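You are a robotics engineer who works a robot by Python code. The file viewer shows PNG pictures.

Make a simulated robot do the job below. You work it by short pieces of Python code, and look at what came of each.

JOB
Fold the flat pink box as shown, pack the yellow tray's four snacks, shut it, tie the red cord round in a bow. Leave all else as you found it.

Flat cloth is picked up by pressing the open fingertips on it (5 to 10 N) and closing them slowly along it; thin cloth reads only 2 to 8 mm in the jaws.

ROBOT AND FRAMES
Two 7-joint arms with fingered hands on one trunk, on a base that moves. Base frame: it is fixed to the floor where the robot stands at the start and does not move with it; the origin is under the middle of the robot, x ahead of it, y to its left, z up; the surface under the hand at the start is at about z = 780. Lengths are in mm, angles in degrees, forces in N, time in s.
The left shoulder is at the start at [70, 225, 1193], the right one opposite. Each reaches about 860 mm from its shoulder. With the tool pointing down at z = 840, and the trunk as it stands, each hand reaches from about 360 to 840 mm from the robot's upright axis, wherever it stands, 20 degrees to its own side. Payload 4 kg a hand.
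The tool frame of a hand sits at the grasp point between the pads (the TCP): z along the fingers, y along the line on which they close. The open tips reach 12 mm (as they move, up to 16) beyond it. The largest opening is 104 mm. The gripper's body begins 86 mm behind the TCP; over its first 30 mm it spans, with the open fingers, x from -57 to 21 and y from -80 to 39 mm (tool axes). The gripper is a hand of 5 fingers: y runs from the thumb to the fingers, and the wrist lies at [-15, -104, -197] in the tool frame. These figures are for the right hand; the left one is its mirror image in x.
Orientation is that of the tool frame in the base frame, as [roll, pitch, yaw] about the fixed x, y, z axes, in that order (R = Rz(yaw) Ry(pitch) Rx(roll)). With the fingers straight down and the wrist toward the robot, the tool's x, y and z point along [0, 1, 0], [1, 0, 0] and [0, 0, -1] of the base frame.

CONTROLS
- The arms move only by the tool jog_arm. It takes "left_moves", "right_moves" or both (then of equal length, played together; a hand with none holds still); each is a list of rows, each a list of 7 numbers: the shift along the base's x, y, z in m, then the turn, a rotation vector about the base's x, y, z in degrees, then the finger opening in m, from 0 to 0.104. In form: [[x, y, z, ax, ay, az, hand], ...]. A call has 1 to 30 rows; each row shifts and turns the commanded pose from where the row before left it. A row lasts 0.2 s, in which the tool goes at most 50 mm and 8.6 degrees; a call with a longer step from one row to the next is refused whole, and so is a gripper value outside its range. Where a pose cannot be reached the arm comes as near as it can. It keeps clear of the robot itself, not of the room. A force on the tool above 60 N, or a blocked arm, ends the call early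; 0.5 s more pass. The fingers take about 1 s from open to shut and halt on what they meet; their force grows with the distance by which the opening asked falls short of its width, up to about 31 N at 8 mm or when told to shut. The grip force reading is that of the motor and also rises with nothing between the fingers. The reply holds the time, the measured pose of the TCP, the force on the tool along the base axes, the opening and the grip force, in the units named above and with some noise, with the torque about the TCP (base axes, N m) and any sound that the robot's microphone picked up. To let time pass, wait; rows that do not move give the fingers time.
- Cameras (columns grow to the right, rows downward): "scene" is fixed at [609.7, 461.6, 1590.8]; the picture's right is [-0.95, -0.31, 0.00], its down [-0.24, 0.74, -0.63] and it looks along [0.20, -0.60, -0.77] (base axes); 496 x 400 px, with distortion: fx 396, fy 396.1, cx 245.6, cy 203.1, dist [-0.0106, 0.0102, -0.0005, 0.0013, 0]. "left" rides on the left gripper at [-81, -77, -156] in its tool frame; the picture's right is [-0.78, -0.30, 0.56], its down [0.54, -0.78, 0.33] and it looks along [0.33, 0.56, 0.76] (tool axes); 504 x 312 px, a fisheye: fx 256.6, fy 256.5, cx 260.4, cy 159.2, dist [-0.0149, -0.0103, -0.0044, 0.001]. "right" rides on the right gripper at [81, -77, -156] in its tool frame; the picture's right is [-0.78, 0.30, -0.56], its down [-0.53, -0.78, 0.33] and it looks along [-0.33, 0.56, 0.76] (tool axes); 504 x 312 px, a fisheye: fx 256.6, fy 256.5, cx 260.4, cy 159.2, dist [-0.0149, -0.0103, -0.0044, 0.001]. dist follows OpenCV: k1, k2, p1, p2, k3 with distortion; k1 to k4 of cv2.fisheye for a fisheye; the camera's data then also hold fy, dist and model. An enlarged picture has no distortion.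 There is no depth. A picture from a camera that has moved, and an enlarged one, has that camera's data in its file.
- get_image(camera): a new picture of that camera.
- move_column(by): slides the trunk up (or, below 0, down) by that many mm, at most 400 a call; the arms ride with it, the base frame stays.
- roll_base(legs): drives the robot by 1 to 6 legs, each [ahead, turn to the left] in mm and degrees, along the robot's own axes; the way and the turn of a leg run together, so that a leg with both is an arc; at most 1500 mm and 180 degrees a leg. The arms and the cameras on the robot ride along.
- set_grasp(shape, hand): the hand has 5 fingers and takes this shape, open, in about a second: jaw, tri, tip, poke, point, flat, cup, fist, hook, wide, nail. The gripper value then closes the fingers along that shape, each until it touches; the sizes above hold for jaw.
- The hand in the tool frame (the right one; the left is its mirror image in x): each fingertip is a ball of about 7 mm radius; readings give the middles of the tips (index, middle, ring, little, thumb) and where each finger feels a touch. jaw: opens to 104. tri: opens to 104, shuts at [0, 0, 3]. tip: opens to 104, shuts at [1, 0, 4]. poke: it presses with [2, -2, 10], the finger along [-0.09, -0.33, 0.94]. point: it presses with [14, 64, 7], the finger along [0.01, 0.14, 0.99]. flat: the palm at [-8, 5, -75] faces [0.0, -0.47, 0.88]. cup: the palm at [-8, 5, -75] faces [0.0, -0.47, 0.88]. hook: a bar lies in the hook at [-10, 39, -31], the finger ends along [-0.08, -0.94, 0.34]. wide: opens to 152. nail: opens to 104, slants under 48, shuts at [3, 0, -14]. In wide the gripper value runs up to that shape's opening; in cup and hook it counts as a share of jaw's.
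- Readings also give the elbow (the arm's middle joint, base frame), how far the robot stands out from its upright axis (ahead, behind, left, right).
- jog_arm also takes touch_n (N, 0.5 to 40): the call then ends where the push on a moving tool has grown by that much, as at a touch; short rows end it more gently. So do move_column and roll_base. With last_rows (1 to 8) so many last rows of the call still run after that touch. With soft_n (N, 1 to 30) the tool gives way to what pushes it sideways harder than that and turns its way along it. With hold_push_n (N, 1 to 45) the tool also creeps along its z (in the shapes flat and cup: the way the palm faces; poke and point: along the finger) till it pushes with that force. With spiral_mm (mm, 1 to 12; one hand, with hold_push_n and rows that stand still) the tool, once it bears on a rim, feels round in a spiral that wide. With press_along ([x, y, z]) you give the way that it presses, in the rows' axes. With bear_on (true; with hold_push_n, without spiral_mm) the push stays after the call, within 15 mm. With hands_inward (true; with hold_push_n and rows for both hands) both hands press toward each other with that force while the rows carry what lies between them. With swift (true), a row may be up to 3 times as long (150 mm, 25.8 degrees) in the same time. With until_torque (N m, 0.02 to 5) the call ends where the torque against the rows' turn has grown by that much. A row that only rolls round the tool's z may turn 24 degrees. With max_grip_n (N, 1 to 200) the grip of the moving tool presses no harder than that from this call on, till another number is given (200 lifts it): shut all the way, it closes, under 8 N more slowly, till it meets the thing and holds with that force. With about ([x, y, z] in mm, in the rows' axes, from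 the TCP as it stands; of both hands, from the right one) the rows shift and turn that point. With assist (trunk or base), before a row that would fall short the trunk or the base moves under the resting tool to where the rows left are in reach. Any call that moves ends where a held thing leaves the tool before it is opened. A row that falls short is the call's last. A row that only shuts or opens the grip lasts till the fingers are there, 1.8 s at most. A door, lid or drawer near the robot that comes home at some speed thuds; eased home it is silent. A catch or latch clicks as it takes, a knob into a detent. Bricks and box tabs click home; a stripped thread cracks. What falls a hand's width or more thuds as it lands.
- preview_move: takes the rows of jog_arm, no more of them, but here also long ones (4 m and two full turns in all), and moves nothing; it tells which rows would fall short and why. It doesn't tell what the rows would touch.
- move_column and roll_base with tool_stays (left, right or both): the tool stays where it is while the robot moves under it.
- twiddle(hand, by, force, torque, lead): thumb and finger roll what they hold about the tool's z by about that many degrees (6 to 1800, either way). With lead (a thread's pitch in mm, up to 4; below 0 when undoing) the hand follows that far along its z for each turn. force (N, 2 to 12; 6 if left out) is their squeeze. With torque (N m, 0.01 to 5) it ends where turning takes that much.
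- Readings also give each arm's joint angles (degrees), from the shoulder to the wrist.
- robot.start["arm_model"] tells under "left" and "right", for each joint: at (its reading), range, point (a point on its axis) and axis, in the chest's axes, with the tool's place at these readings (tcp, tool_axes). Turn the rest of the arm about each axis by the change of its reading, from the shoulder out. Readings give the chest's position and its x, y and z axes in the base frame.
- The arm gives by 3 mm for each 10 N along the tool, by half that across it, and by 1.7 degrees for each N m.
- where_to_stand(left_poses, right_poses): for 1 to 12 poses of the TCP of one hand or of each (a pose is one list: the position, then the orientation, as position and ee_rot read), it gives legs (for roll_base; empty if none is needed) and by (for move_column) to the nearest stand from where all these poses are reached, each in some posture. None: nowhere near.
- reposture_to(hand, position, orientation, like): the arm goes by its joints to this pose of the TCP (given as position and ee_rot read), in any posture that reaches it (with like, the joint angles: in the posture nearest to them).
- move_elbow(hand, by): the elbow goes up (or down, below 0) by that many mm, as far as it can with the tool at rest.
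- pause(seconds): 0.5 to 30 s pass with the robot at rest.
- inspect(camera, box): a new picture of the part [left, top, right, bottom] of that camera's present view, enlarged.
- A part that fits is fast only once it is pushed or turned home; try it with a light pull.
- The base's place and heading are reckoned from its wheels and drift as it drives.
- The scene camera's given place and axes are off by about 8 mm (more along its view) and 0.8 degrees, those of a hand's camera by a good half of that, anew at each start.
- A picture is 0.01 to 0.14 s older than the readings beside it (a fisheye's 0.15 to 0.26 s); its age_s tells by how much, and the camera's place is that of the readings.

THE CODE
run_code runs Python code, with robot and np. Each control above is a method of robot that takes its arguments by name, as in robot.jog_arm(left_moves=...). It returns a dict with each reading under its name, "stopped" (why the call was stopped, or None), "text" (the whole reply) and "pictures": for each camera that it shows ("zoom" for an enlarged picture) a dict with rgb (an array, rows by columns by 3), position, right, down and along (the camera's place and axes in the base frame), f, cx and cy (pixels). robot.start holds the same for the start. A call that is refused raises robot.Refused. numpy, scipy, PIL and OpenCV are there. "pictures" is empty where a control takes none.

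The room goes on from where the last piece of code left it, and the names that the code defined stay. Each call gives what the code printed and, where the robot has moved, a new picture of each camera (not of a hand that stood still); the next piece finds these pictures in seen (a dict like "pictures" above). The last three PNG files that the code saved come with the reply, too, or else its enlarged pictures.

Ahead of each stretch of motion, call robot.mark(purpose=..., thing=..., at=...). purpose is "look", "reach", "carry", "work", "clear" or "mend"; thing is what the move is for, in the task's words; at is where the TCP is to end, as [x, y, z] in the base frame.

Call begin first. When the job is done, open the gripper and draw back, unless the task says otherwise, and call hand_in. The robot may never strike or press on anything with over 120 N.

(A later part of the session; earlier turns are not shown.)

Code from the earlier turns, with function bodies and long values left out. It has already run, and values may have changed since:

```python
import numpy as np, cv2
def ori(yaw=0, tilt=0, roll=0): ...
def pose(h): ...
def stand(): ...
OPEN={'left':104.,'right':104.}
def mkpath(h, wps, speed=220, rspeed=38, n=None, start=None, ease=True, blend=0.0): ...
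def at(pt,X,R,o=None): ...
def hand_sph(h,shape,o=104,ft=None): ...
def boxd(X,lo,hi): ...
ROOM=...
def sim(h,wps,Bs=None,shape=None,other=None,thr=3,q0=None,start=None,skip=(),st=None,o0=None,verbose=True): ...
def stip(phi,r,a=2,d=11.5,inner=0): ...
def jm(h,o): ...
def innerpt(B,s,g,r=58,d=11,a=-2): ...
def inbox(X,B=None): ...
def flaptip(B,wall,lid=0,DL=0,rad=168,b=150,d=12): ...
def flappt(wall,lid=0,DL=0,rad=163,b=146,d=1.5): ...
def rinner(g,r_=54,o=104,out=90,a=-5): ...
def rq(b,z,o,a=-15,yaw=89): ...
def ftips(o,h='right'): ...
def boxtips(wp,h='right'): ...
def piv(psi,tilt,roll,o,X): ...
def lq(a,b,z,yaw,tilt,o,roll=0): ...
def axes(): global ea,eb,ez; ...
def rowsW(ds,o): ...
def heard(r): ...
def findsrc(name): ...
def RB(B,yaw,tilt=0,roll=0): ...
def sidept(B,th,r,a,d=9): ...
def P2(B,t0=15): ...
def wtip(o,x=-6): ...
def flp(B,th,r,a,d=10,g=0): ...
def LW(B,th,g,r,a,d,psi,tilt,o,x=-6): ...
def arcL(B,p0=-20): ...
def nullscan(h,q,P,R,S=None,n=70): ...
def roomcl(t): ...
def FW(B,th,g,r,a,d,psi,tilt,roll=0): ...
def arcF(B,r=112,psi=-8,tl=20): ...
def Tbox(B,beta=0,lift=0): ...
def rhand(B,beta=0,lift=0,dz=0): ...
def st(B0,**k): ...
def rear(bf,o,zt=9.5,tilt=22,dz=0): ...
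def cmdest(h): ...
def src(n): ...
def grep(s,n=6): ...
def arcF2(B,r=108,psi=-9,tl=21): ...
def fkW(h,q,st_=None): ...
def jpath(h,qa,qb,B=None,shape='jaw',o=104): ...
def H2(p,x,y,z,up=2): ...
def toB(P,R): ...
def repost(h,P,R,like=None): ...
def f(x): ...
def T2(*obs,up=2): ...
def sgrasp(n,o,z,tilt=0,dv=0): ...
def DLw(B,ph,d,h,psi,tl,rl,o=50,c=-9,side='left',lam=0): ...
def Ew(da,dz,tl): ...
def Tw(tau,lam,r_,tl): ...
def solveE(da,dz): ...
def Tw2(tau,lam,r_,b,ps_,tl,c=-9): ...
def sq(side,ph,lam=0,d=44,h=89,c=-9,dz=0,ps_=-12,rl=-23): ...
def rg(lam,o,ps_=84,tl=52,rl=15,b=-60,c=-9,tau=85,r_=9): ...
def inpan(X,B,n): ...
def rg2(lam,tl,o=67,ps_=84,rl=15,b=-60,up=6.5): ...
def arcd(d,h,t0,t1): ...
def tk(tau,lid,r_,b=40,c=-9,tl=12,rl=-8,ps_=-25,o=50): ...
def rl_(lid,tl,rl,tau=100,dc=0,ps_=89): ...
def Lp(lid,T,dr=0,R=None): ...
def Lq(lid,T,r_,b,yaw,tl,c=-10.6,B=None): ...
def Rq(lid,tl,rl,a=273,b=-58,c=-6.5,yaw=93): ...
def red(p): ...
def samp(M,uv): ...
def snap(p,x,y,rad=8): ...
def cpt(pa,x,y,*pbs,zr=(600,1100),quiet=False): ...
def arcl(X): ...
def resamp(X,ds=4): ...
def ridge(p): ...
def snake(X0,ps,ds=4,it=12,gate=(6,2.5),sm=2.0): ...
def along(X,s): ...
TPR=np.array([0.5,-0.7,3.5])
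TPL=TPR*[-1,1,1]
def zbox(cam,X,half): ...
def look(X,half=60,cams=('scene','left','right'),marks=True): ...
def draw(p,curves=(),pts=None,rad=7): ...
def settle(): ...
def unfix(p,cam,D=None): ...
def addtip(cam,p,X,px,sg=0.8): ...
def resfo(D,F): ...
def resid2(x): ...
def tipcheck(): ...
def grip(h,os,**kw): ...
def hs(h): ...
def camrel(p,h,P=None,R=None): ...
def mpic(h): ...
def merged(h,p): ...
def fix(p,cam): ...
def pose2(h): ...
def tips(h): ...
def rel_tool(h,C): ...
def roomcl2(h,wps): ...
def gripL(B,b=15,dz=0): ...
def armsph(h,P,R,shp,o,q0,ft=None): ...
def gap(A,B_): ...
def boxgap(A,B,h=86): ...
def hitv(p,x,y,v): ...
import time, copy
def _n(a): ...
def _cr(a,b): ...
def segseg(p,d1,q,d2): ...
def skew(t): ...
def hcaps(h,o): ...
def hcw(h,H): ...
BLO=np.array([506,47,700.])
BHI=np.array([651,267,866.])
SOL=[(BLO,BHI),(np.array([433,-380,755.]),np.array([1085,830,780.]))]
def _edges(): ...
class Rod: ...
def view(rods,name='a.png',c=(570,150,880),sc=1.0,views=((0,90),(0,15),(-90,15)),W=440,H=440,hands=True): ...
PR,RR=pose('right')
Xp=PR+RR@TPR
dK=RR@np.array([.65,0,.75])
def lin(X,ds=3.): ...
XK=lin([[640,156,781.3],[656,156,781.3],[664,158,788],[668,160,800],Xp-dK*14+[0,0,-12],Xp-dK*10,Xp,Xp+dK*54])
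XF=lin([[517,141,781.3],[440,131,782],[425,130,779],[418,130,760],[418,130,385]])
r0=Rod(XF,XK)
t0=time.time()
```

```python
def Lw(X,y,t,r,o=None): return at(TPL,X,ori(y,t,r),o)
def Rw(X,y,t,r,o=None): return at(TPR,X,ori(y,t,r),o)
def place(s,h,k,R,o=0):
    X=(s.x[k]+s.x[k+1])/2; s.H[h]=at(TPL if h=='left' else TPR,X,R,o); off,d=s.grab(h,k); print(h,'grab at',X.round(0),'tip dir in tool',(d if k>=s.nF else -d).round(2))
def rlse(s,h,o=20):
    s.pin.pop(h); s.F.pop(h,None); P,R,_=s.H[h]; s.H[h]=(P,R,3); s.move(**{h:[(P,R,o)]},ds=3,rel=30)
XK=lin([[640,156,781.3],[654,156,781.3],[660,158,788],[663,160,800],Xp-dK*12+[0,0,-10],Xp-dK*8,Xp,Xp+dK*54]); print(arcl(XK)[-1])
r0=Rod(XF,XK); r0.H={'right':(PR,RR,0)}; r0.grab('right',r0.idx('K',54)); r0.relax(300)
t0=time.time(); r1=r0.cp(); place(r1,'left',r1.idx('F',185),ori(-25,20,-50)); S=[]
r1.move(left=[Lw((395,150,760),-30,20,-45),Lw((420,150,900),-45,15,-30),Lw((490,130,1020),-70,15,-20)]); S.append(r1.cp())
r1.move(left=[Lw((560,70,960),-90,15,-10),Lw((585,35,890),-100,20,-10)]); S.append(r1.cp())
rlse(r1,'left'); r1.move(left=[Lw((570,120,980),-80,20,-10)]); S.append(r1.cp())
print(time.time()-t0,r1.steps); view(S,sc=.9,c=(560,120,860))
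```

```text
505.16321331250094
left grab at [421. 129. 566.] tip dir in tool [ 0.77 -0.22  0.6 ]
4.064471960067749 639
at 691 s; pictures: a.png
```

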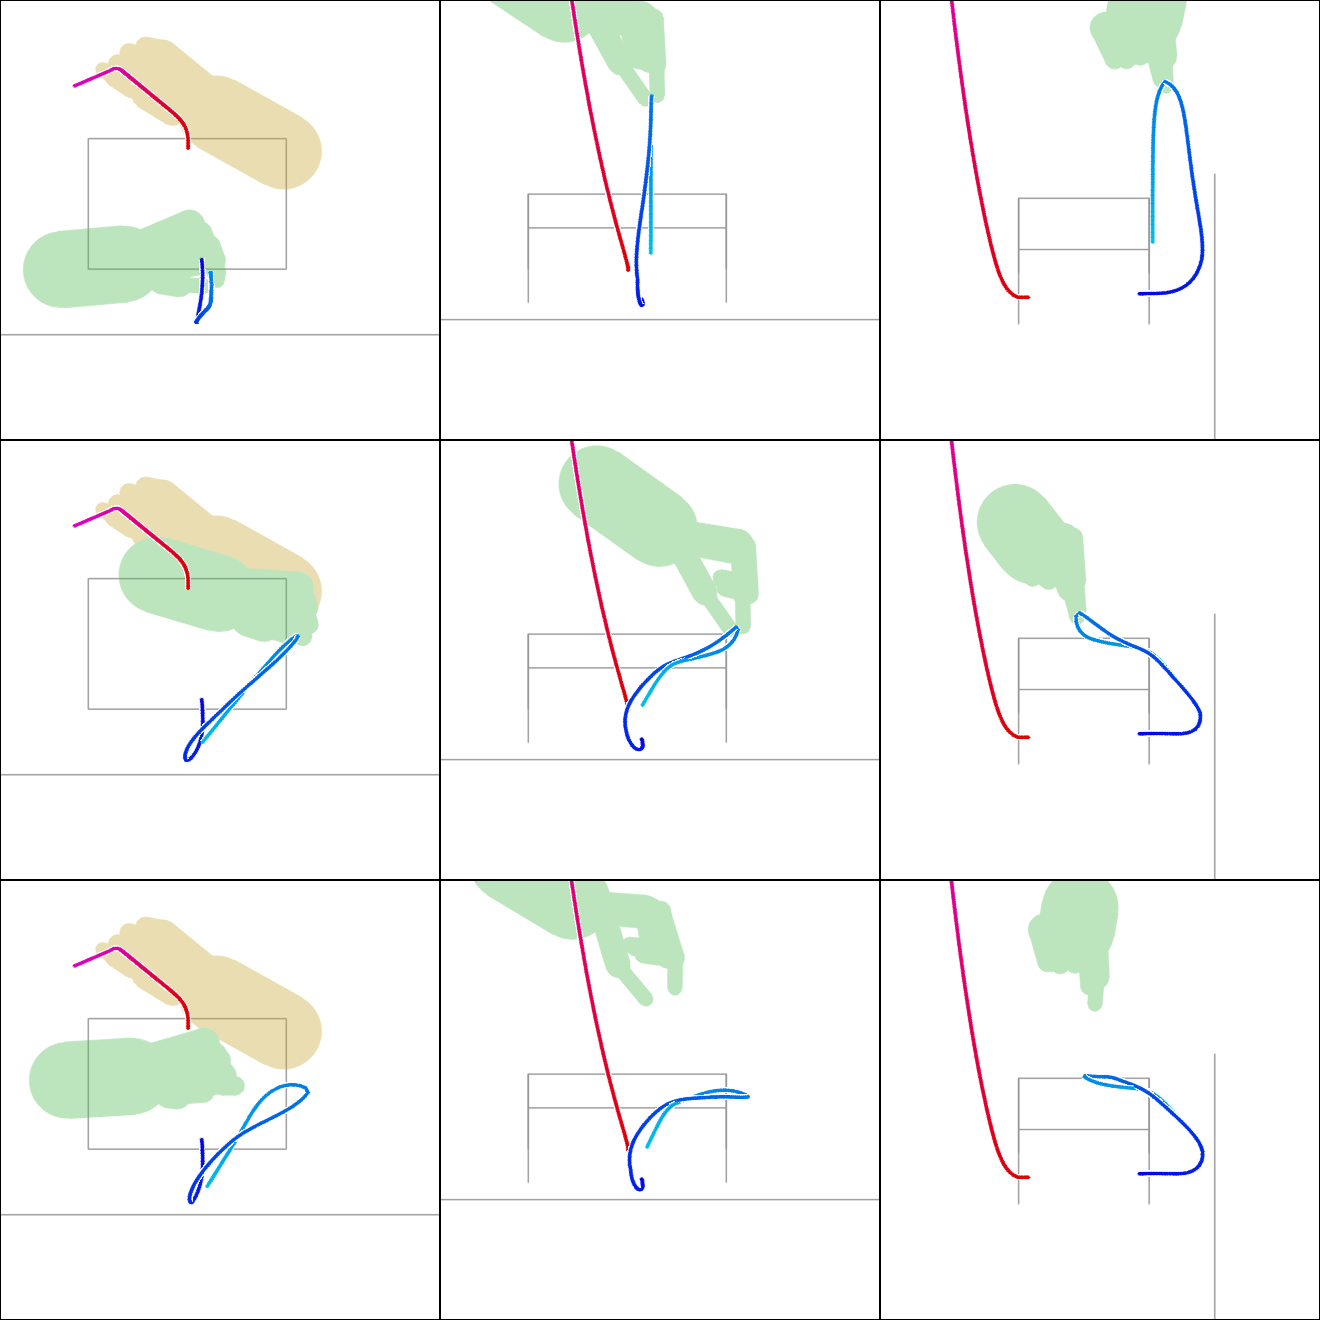

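```python
t0=time.time(); r1=r0.cp(); place(r1,'left',r1.idx('F',130),ori(-25,20,-50)); S=[]
r1.move(left=[Lw((395,150,760),-30,20,-45),Lw((420,150,900),-45,15,-30),Lw((490,120,1010),-65,20,-20),Lw((590,60,1005),-80,25,-10)]); S.append(r1.cp())
r1.move(left=[Lw((635,20,940),-85,25,-10),Lw((640,15,860),-85,25,-10)]); S.append(r1.cp())
rlse(r1,'left'); r1.move(left=[Lw((600,60,980),-80,20,-10)]); S.append(r1.cp())
print(time.time()-t0,r1.steps); view(S,sc=.9,c=(560,120,860))
```

```text
left grab at [421. 129. 512.] tip dir in tool [ 0.77 -0.22  0.6 ]
5.6840660572052 785
at 691 s; pictures: a.png
```

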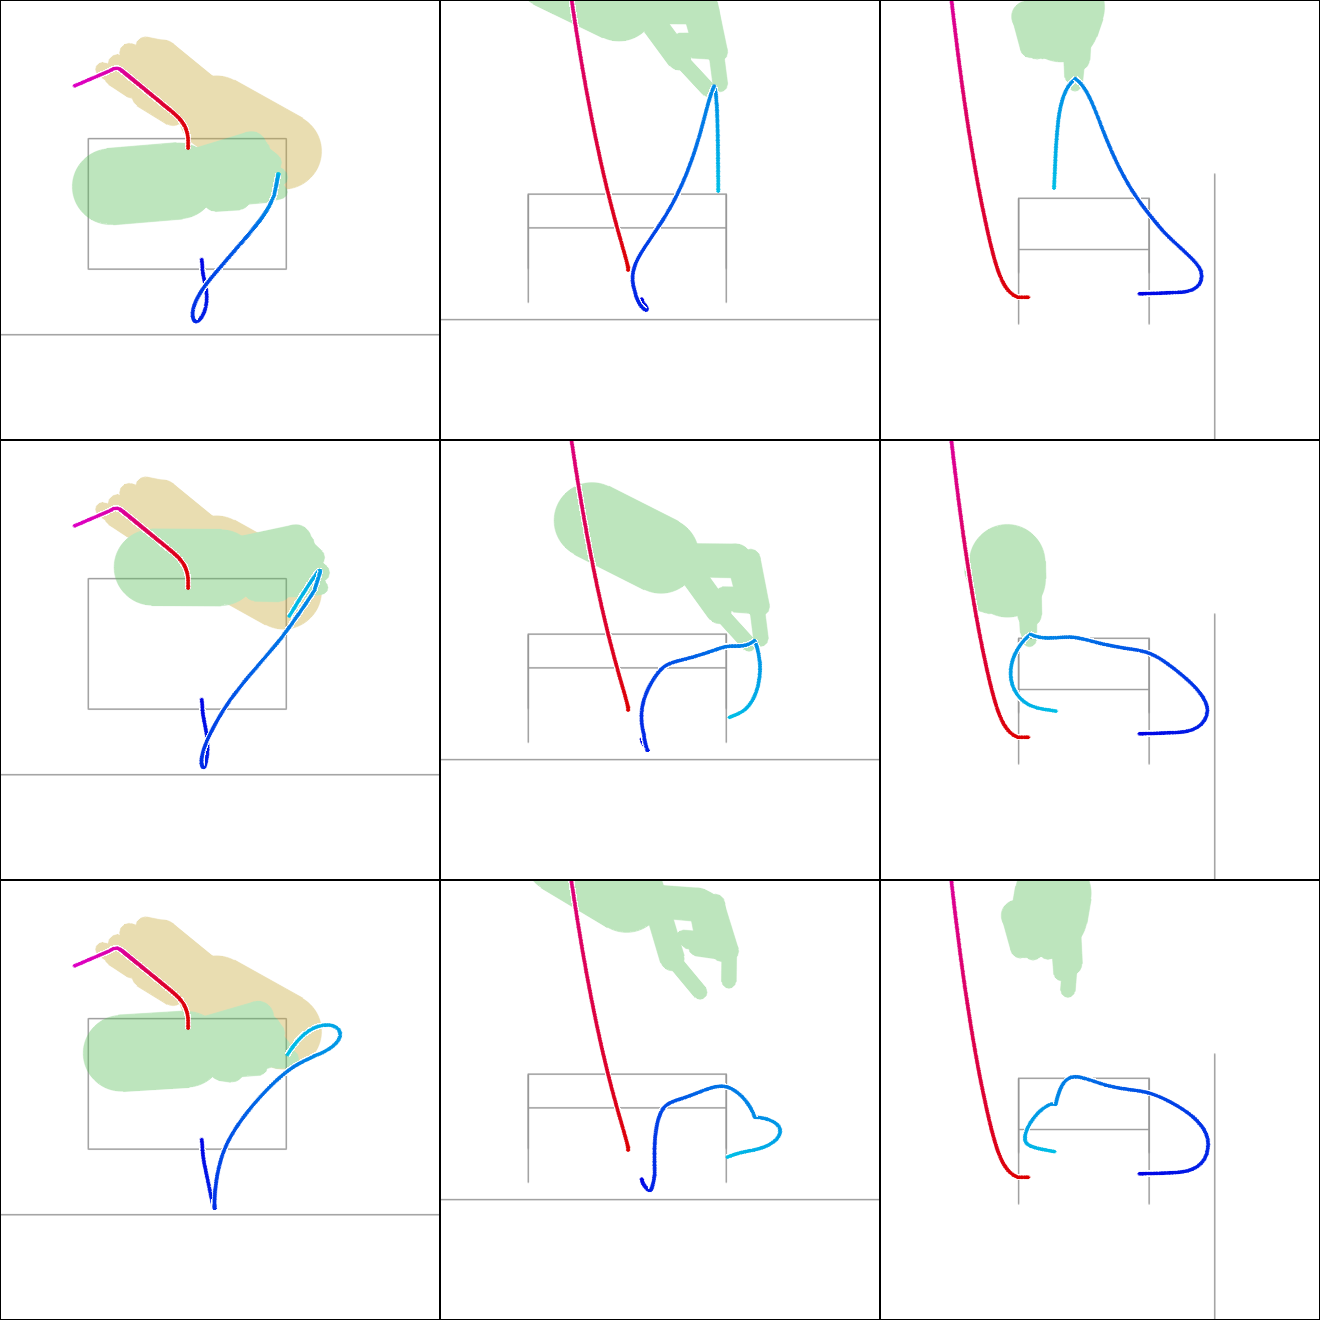

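```python
t0=time.time(); r1=r0.cp(); place(r1,'left',r1.idx('F',130),ori(-25,20,-50)); S=[]
r1.move(left=[Lw((395,150,760),-30,20,-45),Lw((420,150,900),-45,15,-30),Lw((490,120,1010),-65,20,-20),Lw((590,60,1005),-80,25,-10),Lw((625,25,940),-85,25,-10),Lw((630,25,890),-85,25,-10)])
rlse(r1,'left'); r1.move(left=[Lw((600,60,980),-80,20,-10),Lw((520,300,960),-40,10,-30)]); 
r2=r1.cp(); r2.move(right=[Rw((620,150,1080),40,30,15),Rw((520,80,950),15,15,35),Rw((478,60,845),5,10,42)]); S.append(r2.cp())
r2.move(right=[Rw((478,112,838),5,10,42)]); S.append(r2.cp())
k=r2.idx('K',27); place(r2,'left',k,ori(-5,10,-35)); rlse(r2,'right',14); r2.move(right=[Rw((470,70,880),5,10,42),Rw((560,-20,920),50,10,0)]); S.append(r2.cp())
print(time.time()-t0,r2.steps,r2.x[:22:2].round(0)); view(S,sc=1.3,c=(560,120,860))
```

```text
left grab at [421. 129. 512.] tip dir in tool [ 0.77 -0.22  0.6 ]
left grab at [478. 135. 833.] tip dir in tool [ 0.96 -0.05 -0.28]
11.49454140663147 1444 [[601.  46. 781.]
 [612.  42. 781.]
 [623.  37. 781.]
 [633.  31. 782.]
 [642.  23. 786.]
 [647.  15. 794.]
 [647.   9. 804.]
 [643.   6. 815.]
 [637.   5. 825.]
 [629.   5. 835.]
 [621.   6. 843.]]
at 691 s; pictures: a.png
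```

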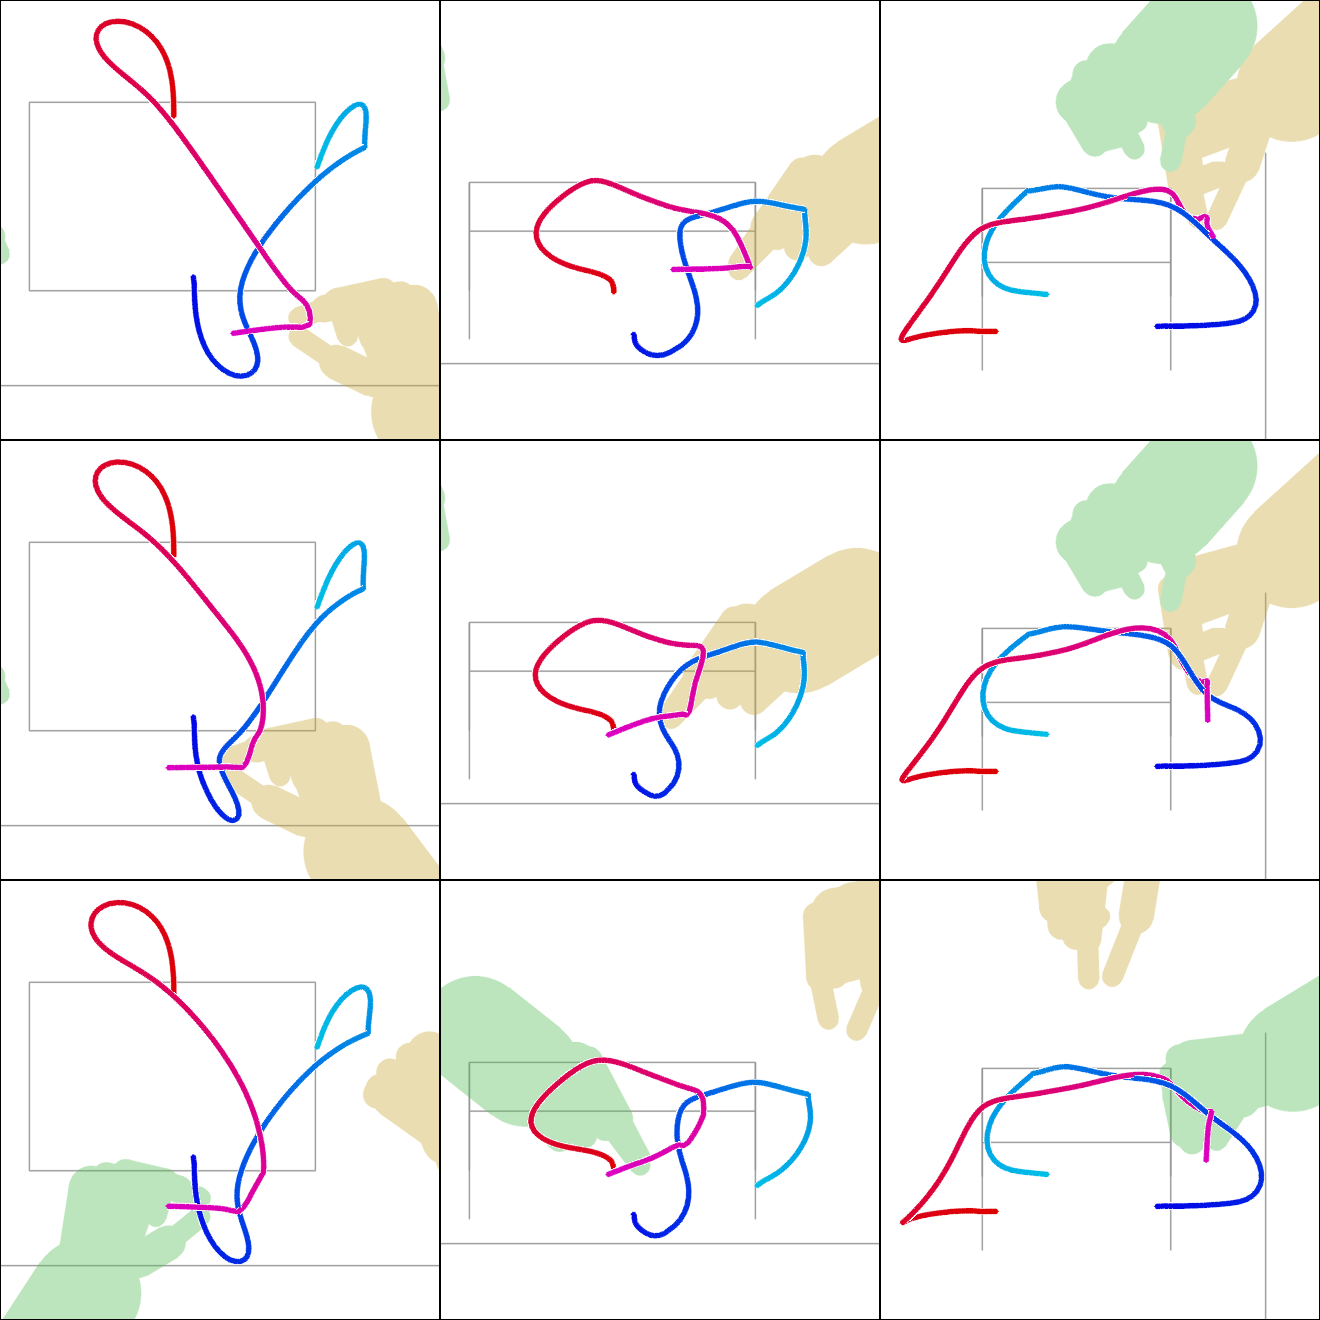

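```python
t0=time.time(); r0.ky=.13; r1=r0.cp(); place(r1,'left',r1.idx('F',130),ori(-25,20,-50)); S=[]
r1.move(left=[Lw((395,150,760),-30,20,-45),Lw((420,150,900),-35,15,-30),Lw((490,135,1010),-40,20,-20),Lw((600,110,1005),-45,25,-10),Lw((665,95,940),-45,25,-10),Lw((675,95,890),-45,25,-10)]); S.append(r1.cp())
rlse(r1,'left'); r1.move(left=[Lw((620,130,980),-45,20,-10),Lw((520,300,960),-30,10,-30)]); 
r2=r1.cp(); r2.move(right=[Rw((620,150,1080),40,30,15),Rw((520,70,950),15,15,35),Rw((478,45,830),5,10,42)]); S.append(r2.cp())
r2.move(right=[Rw((480,105,826),5,10,42)]); S.append(r2.cp())
print(time.time()-t0,r2.steps,r2.x[:22:2].round(0)); view(S,sc=1.3,c=(580,120,860))
```

```text
left grab at [421. 129. 512.] tip dir in tool [ 0.77 -0.22  0.6 ]
taut at 30 / 41 {'right': array([480.,  88., 829.])}
9.231863975524902 1286 [[652. 168. 786.]
 [656. 156. 784.]
 [659. 145. 782.]
 [663. 133. 782.]
 [667. 122. 783.]
 [670. 111. 787.]
 [673. 101. 794.]
 [674.  93. 802.]
 [675.  87. 813.]
 [674.  83. 824.]
 [672.  80. 836.]]
at 691 s; pictures: a.png
```

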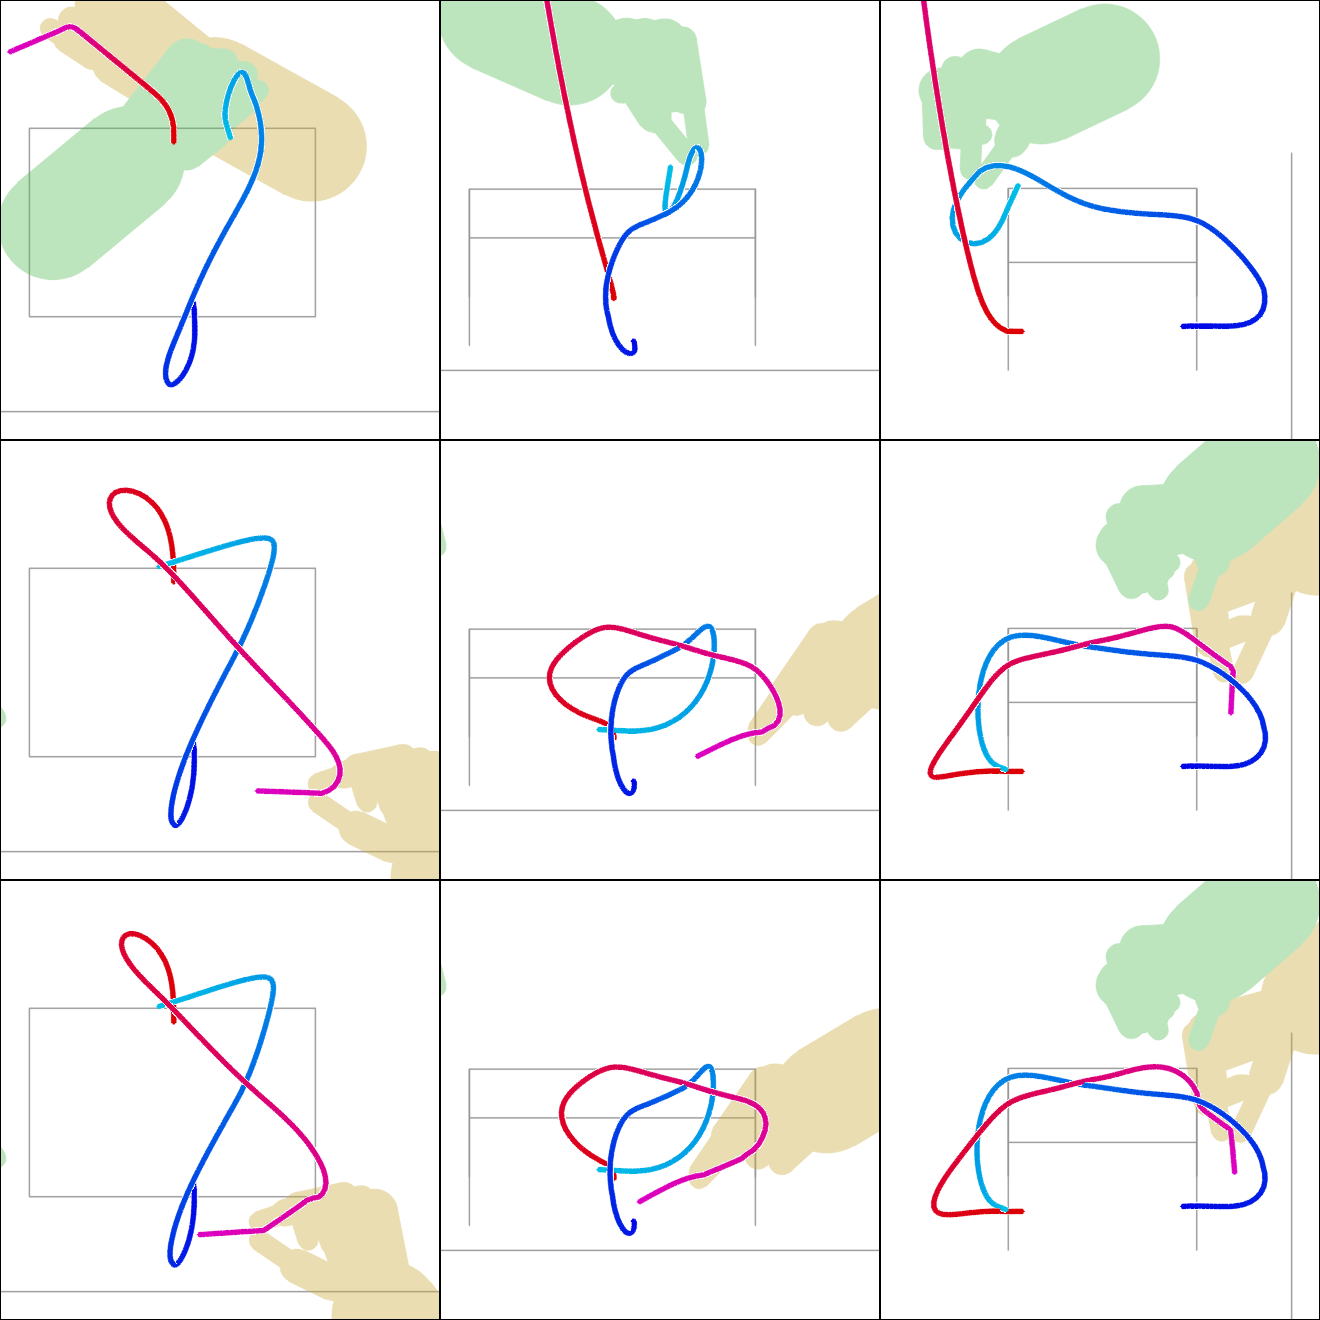

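```python
_HS={}
def hsw(h,H):
    k=(h,round(H[2]))
    if k not in _HS: _HS[k]=hand_sph(h,'tip',k[1])
    n,S_,r=_HS[k]; return n,H[0]+S_@H[1].T,r
def clr(H,best=None):
    best={} if best is None else best; A={h:hsw(h,H[h]) for h in H}
    def put(k,d,nm):
        if d<best.get(k,(99,))[0]: best[k]=(round(float(d),1),nm)
    for h,(n,X,r) in A.items():
        for nm,(lo,hi) in(('box',(BLO-[3,0,0],BHI)),('table',SOL[1]),('tray',ROOM['tray'])): d=boxd(X,lo,hi)-r; put(h[0]+nm,d.min(),n[d.argmin()])
    if len(A)==2:
        a,b=A['left'],A['right']; d=_n(a[1][:,None]-b[1][None])-a[2][:,None]-b[2][None]; i,j=np.unravel_index(d.argmin(),d.shape); put('hh',d.min(),a[0][i]+'/'+b[0][j])
    return best
def move(s,left=None,right=None,ds=1.5,fmax=4e4,rel=40,thr=8):
    W={h:w for h,w in(('left',left),('right',right)) if w is not None}; best={}
    def mk(h,n=None):
        sv=OPEN[h]; OPEN[h]=s.H[h][2]
        try: return mkpath(h,W[h],speed=ds*5,rspeed=ds*5,n=n,start=s.H[h][:2],ease=False)[1]
        finally: OPEN[h]=sv
    N=max(len(mk(h)) for h in W); pa={h:mk(h,N) for h in W}; hot=0
    for i in range(N):
        s.step({h:pa[h][i] for h in W}); j=0
        while s.c>1.2 and j<4: s.step(); j+=1
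        if i%6==0 or i==N-1: clr(s.H,best)
        hot=hot+1 if any(s.F.get(h,0)>fmax for h in s.pin) else 0
        if hot>1: print('taut at',i,'/',N,{h:np.round(s.H[h][0]) for h in W}); break
    if rel: s.relax(rel)
    b={k:v for k,v in best.items() if v[0]<thr}
    if b: print('   close',b)
    return s
Rod.move=move
t0=time.time(); r1=r0.cp(); place(r1,'left',r1.idx('F',125),ori(-25,20,-50)); S=[]
r1.move(left=[Lw((395,150,760),-30,20,-45),Lw((420,150,900),-35,15,-30),Lw((490,135,1020),-40,20,-20),Lw((600,110,1015),-45,25,-10),Lw((665,95,965),-45,25,-10),Lw((685,90,895),-45,25,-10)])
rlse(r1,'left'); r1.move(left=[Lw((620,130,980),-45,20,-10),Lw((520,300,960),-30,10,-30)]); 
r2=r1.cp(); r2.move(right=[Rw((620,150,1080),40,30,15),Rw((520,90,950),10,25,35),Rw((475,70,835),0,28,42)])
r2.move(right=[Rw((478,135,828),0,28,42)]); S.append(r2.cp())
k=r2.idx('K',27); place(r2,'left',k,ori(0,28,-35)); print(clr(r2.H)); rlse(r2,'right',14); r2.move(right=[Rw((465,90,870),0,28,42),Rw((560,20,950),40,10,0),Rw((670,50,900),60,10,0)]); S.append(r2.cp())
r3=r2.cp(); place(r3,'right',r3.idx('F',115),ori(70,0,-20)); print(clr(r3.H))
r3.move(left=[Lw((470,200,900),0,20,-20),Lw((380,300,940),10,10,-10)],right=[Rw((690,80,920),70,10,0),Rw((770,40,940),70,10,0)],fmax=2.5e4); S.append(r3.cp())
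print(time.time()-t0,r2.steps); view(S,sc=1.1,c=(580,140,860))
```

```text
left grab at [421. 129. 506.] tip dir in tool [ 0.77 -0.22  0.6 ]
   close {'ltable': (-15.0, 'palm')}
   close {'rbox': (2.5, 'index')}
   close {'rbox': (4.5, 'middle')}
left grab at [486. 157. 822.] tip dir in tool [ 0.93  0.38 -0.02]
{'rbox': (4.5, 'middle'), 'rtable': (38.1, 'thumb'), 'rtray': (91.8, 'little'), 'lbox': (-3.5, 'middle'), 'ltable': (32.0, 'thumb'), 'hh': (-17.6, 'cam/cam')}
   close {'rbox': (4.5, 'index'), 'lbox': (-3.5, 'middle'), 'hh': (-17.6, 'cam/cam')}
   close {'rbox': (4.8, 'index'), 'lbox': (-3.5, 'middle'), 'hh': (-16.3, 'cam/cam')}
right grab at [666.  52. 834.] tip dir in tool [ 0.02 -0.32  0.95]
{'rbox': (-4.0, 'index'), 'rtable': (45.8, 'index'), 'rtray': (50.0, 'thumb'), 'lbox': (-3.5, 'middle'), 'ltable': (32.0, 'thumb')}
taut at 136 / 154 {'left': array([396., 283., 936.]), 'right': array([753.,  49., 939.])}
   close {'rbox': (-3.5, 'thumb'), 'lbox': (-3.4, 'middle')}
9.717548608779907 1465
at 691 s; pictures: a.png
```

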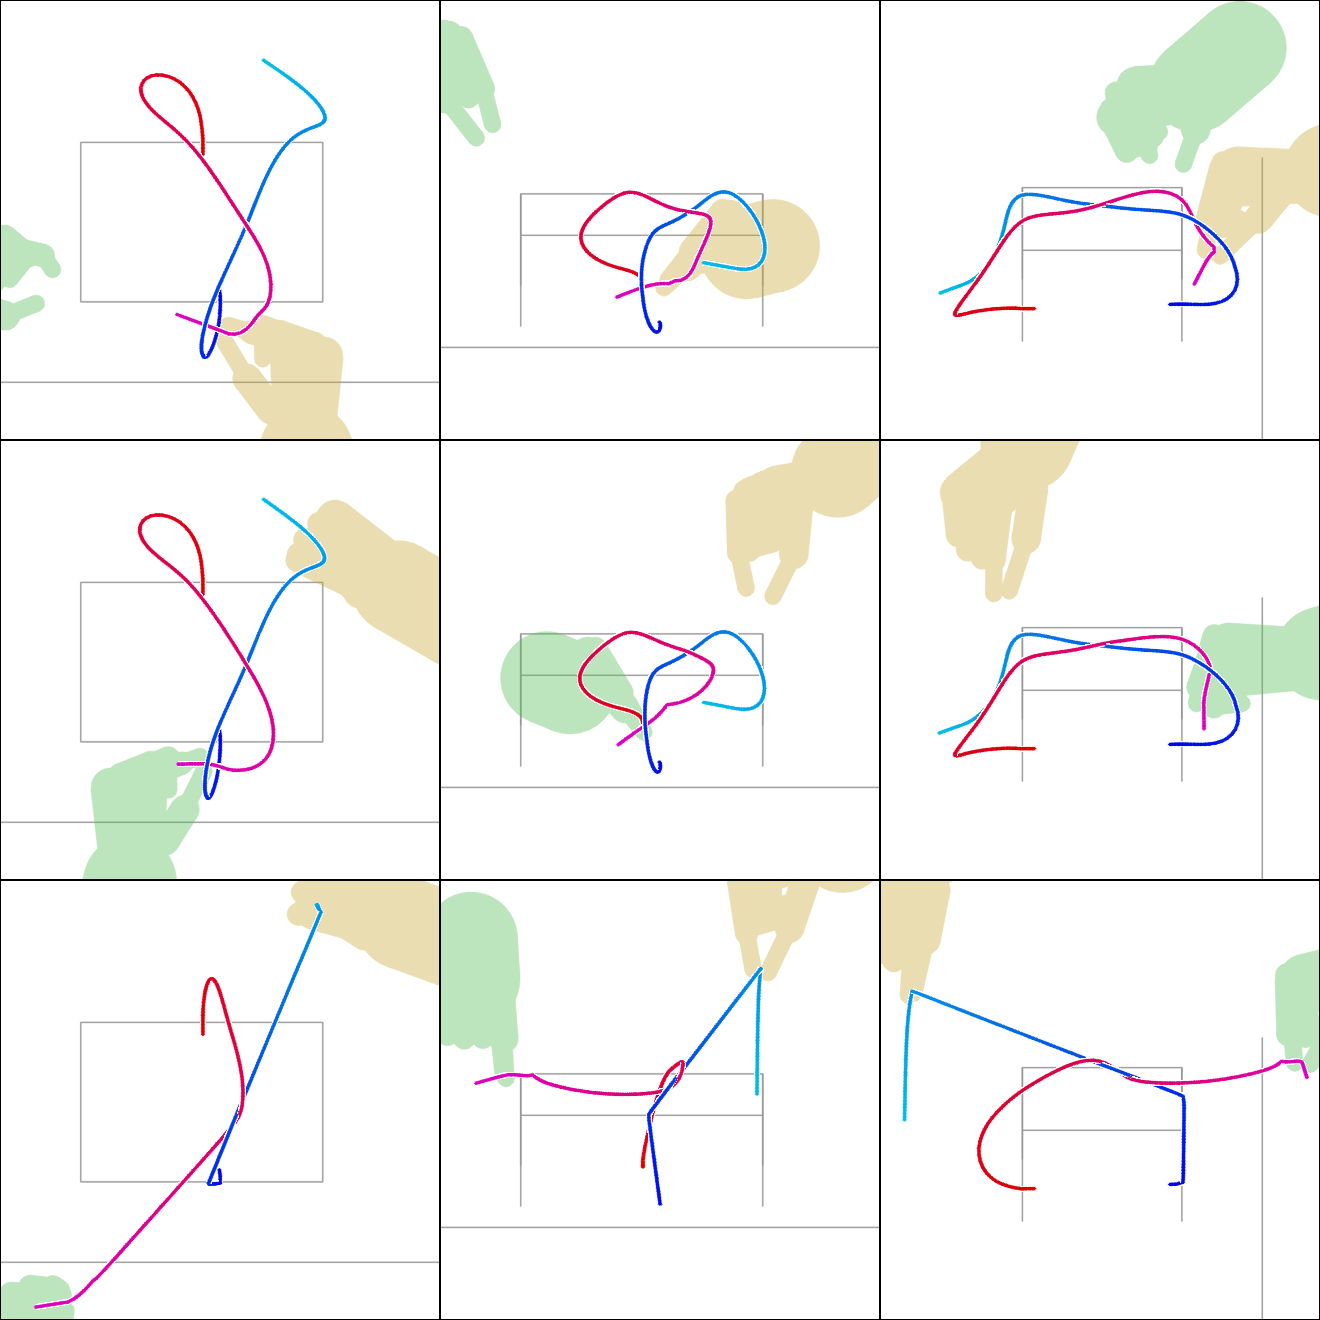

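```python
def band(s):
    # contact span of the first twist: arc lengths from the two roots
    F_=s.x[:s.nF][::-1]; K_=s.x[s.nF:]; F2=lin(F_,1.); K2=lin(K_,1.); D=_n(F2[:,None]-K2[None]); i,j=np.where(D<3.4)
    if not len(i): return None
    m=(i+j).min(); sel=(i+j)<m+60; a=i[sel]; b=j[sel]; return 'F %d..%d K %d..%d slack %d N %s'%(a.min(),a.max(),b.min(),b.max(),m-(2*11+2*86+145+6),np.round(F2[int(a.mean())]))
t0=time.time(); r3=r2.cp(); place(r3,'right',r3.idx('F',115),ori(70,0,-20)); S=[]
N_=np.array([565,150,868.]); dL=np.array([-.45,.88,.15]); dR=np.array([.45,-.88,.15])
r3.move(left=[Lw((470,200,890),0,20,-20),Lw(N_+dL*240,-10,10,-10),Lw(N_+dL*310,-10,10,-10)],right=[Rw((680,40,890),70,10,0),Rw(N_+dR*165,60,10,0),Rw(N_+dR*235,60,10,0)],fmax=4e4,ds=1.2,rel=10); S.append(r3.cp()); print(band(r3),r3.F,r3.H['left'][0],r3.H['right'][0])
for mu in(.35,.7):
    r4=r3.cp(); r4.mus=mu; r4.move(left=[Lw(N_+dL*200,-10,10,-10)],right=[Rw(N_+dR*130,60,10,0)],rel=100); S.append(r4.cp()); print(mu,band(r4))
print(time.time()-t0); view(S,sc=1.3,c=(580,150,860))
```

```text
right grab at [666.  52. 834.] tip dir in tool [ 0.02 -0.32  0.95]
taut at 237 / 262 {'left': array([439., 399., 914.]), 'right': array([664., -42., 904.])}
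   close {'rbox': (-3.3, 'index'), 'lbox': (-3.4, 'middle')}
F 123..141 K 213..231 slack 7 N [532. 159. 875.] {'left': np.float64(30293.484719213357), 'right': np.float64(39869.323833144466)} [438.71830477 398.56662398 913.61239747] [663.68147732 -42.22988236 904.3042696 ]
0.35 F 138..174 K 192..227 slack 18 N [550. 170. 871.]
0.7 F 133..169 K 194..229 slack 15 N [545. 171. 871.]
3.3413288593292236
at 691 s; pictures: a.png
```

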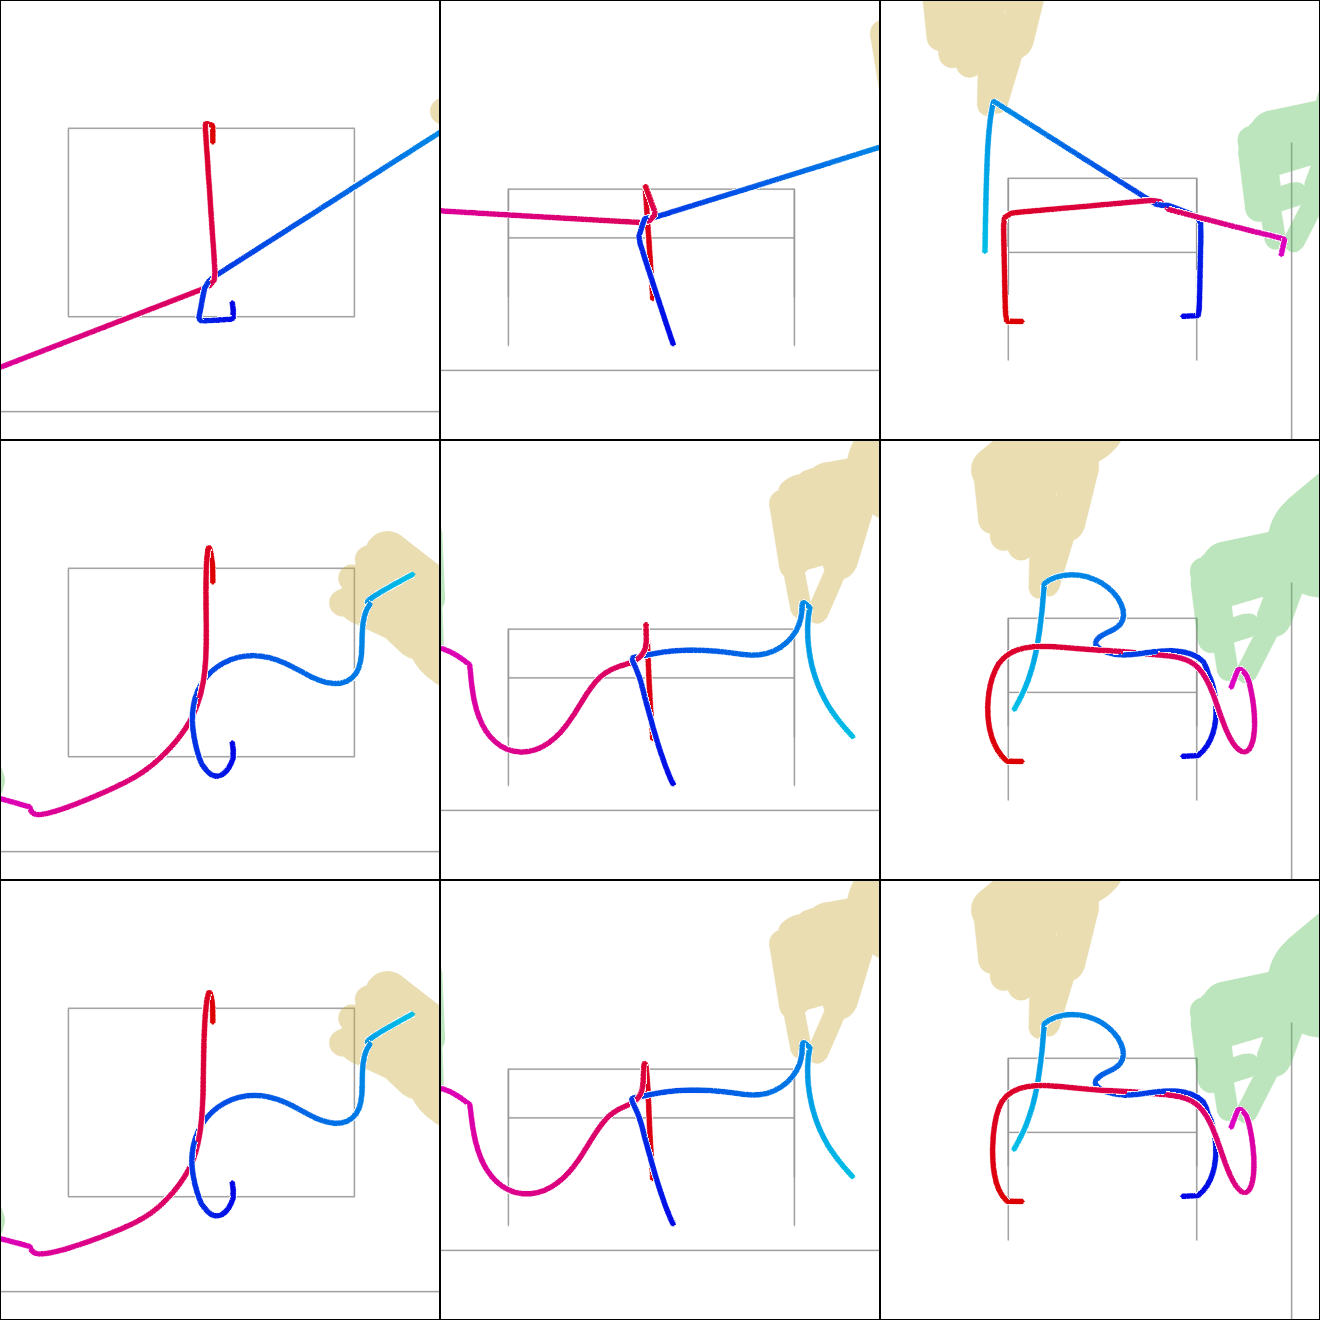

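```python
t0=time.time(); r3=r2.cp(); place(r3,'right',r3.idx('F',115),ori(70,0,-20)); S=[]
N_=np.array([578,150,868.]); dL=np.array([-.6,.79,.12]); dR=np.array([.6,-.79,.12])
r3.move(left=[Lw((470,200,890),0,20,-20),Lw(N_+dL*235,10,10,-10),Lw(N_+dL*305,10,10,-10)],right=[Rw((680,50,890),70,10,0),Rw(N_+dR*150,60,10,0),Rw(N_+dR*215,60,10,0)],fmax=4e4,ds=1.2,rel=10); print(band(r3),r3.F,r3.H['left'][0],r3.H['right'][0])
r4=r3.cp(); r4.move(left=[Lw((440,230,900),-20,10,-10),Lw((520,240,905),-60,10,-10)],right=[Rw(N_+dR*170,60,10,0),Rw(N_+dR*165+[0,0,20],60,10,0)]); S.append(r4.cp())
r4.move(left=[Lw((630,225,885),-95,10,-10)]); S.append(r4.cp())
rlse(r4,'left'); r4.move(left=[Lw((630,225,950),-80,10,-10)],rel=100); S.append(r4.cp()); print(band(r4))
print(time.time()-t0); view(S,sc=1.3,c=(560,170,860))
```

```text
right grab at [666.  52. 834.] tip dir in tool [ 0.02 -0.32  0.95]
taut at 233 / 243 {'left': array([401., 384., 907.]), 'right': array([704., -16., 897.])}
   close {'rbox': (-3.3, 'index'), 'lbox': (-3.4, 'middle')}
F 126..145 K 207..227 slack 5 N [537. 157. 876.] {'left': np.float64(37741.67084486947), 'right': np.float64(48446.598096231464)} [401.36575976 383.52928651 906.73164355] [704.24788784 -15.78186946 896.72319621]
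F 125..164 K 198..237 slack 15 N [540. 162. 871.]
4.461147308349609
at 691 s; pictures: a.png
```

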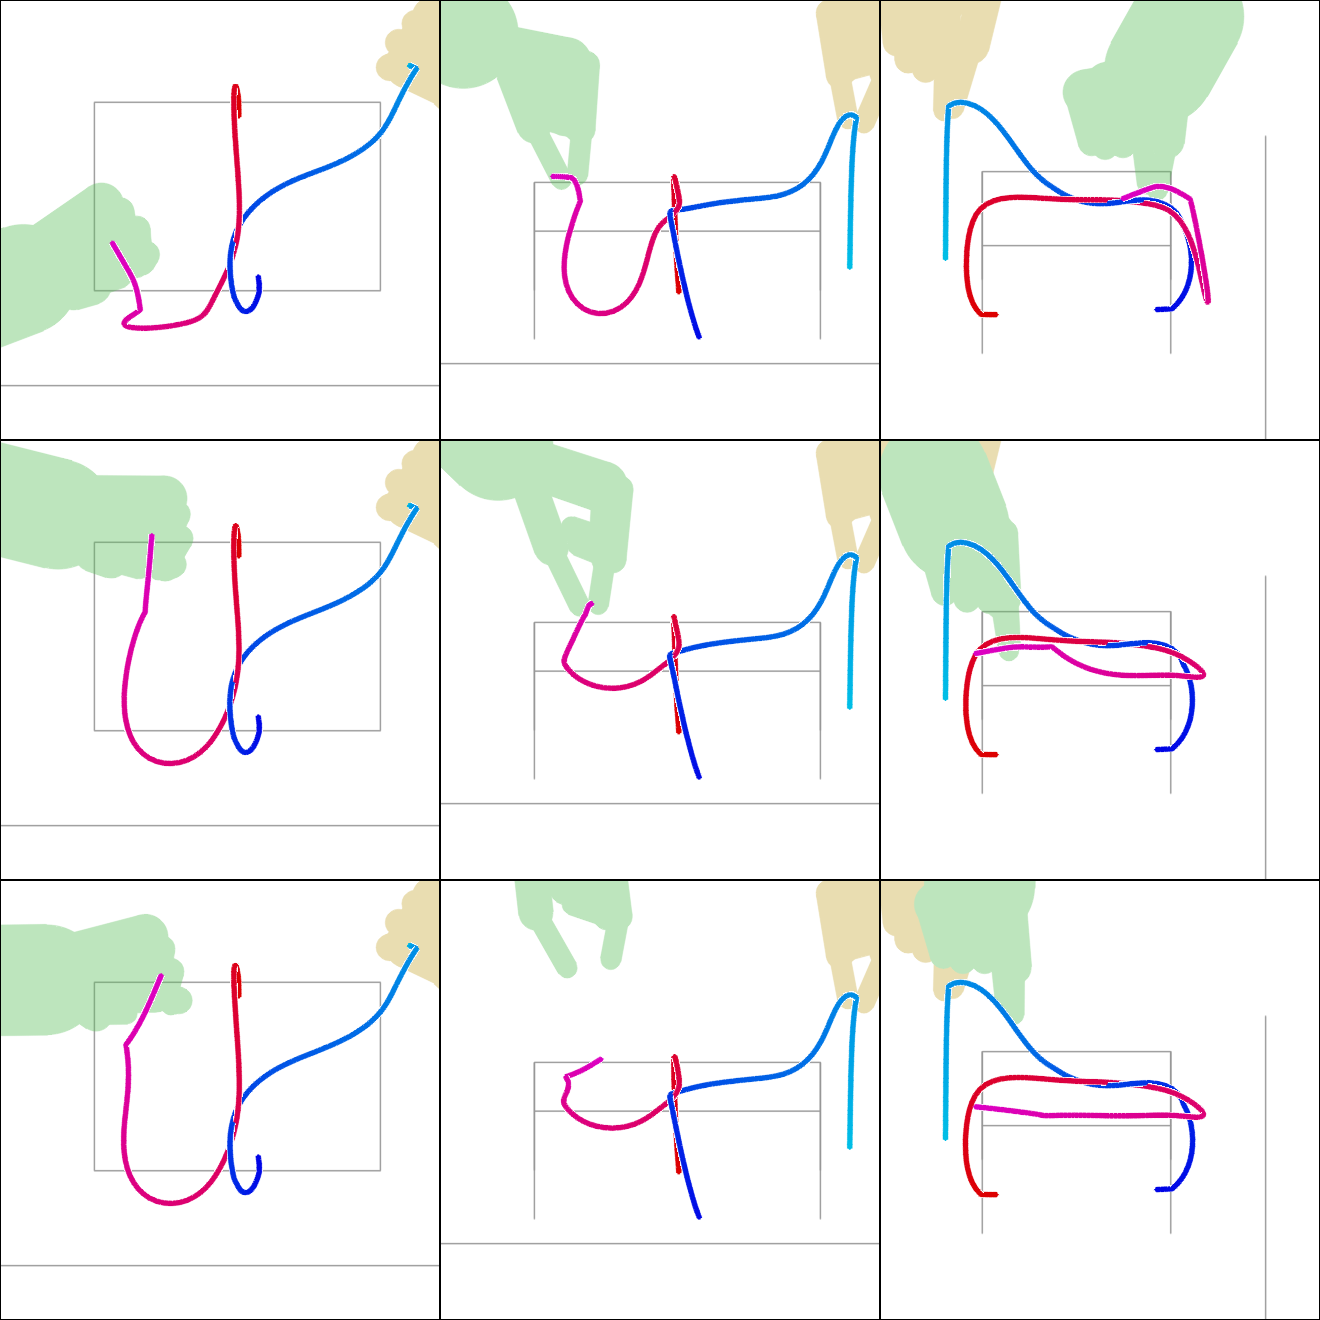

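```python
t0=time.time(); r3=r2.cp(); place(r3,'right',r3.idx('F',115),ori(70,0,-20)); S=[]
N_=np.array([570,150,868.]); dL=np.array([-.15,.98,.14]); dR=np.array([.25,-.96,.14])
r3.move(left=[Lw((475,200,895),0,20,-20),Lw(N_+dL*170,-10,10,-10),Lw(N_+dL*240,-10,10,-10),Lw(N_+dL*315,-10,10,-10)],right=[Rw((680,50,890),70,10,0),Rw(N_+dR*130+[30,0,0],60,10,0),Rw(N_+dR*165,60,10,0),Rw(N_+dR*225,60,10,0)],fmax=4e4,ds=1.2,rel=10); print(band(r3),r3.F,r3.H['left'][0],r3.H['right'][0]); S.append(r3.cp())
r4=r3.cp(); r4.move(left=[Lw((430,260,900),-20,10,-10),Lw((500,215,905),-60,10,-10)],right=[Rw(N_+dR*175,40,10,0),Rw(N_+dR*170+[0,0,30],30,10,0)]); S.append(r4.cp())
r4.move(left=[Lw((610,205,885),-105,10,-10)])
rlse(r4,'left'); r4.move(left=[Lw((610,205,950),-80,10,-10)],rel=100); S.append(r4.cp()); print(band(r4))
print(time.time()-t0); view(S,sc=1.3,c=(560,170,860))
```

```text
right grab at [666.  52. 834.] tip dir in tool [ 0.02 -0.32  0.95]
taut at 284 / 306 {'left': array([527., 435., 912.]), 'right': array([623., -52., 901.])}
   close {'rbox': (-3.2, 'index'), 'lbox': (-3.5, 'middle')}
F 152..166 K 189..203 slack 7 N [560. 152. 880.] {'left': np.float64(34335.96749611486), 'right': np.float64(39239.17283592874)} [526.79235558 435.15754533 912.00971108] [623.10081166 -52.26701721 901.03950117]
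F 158..181 K 187..209 slack 21 N [563. 157. 869.]
5.815995693206787
at 691 s; pictures: a.png
```

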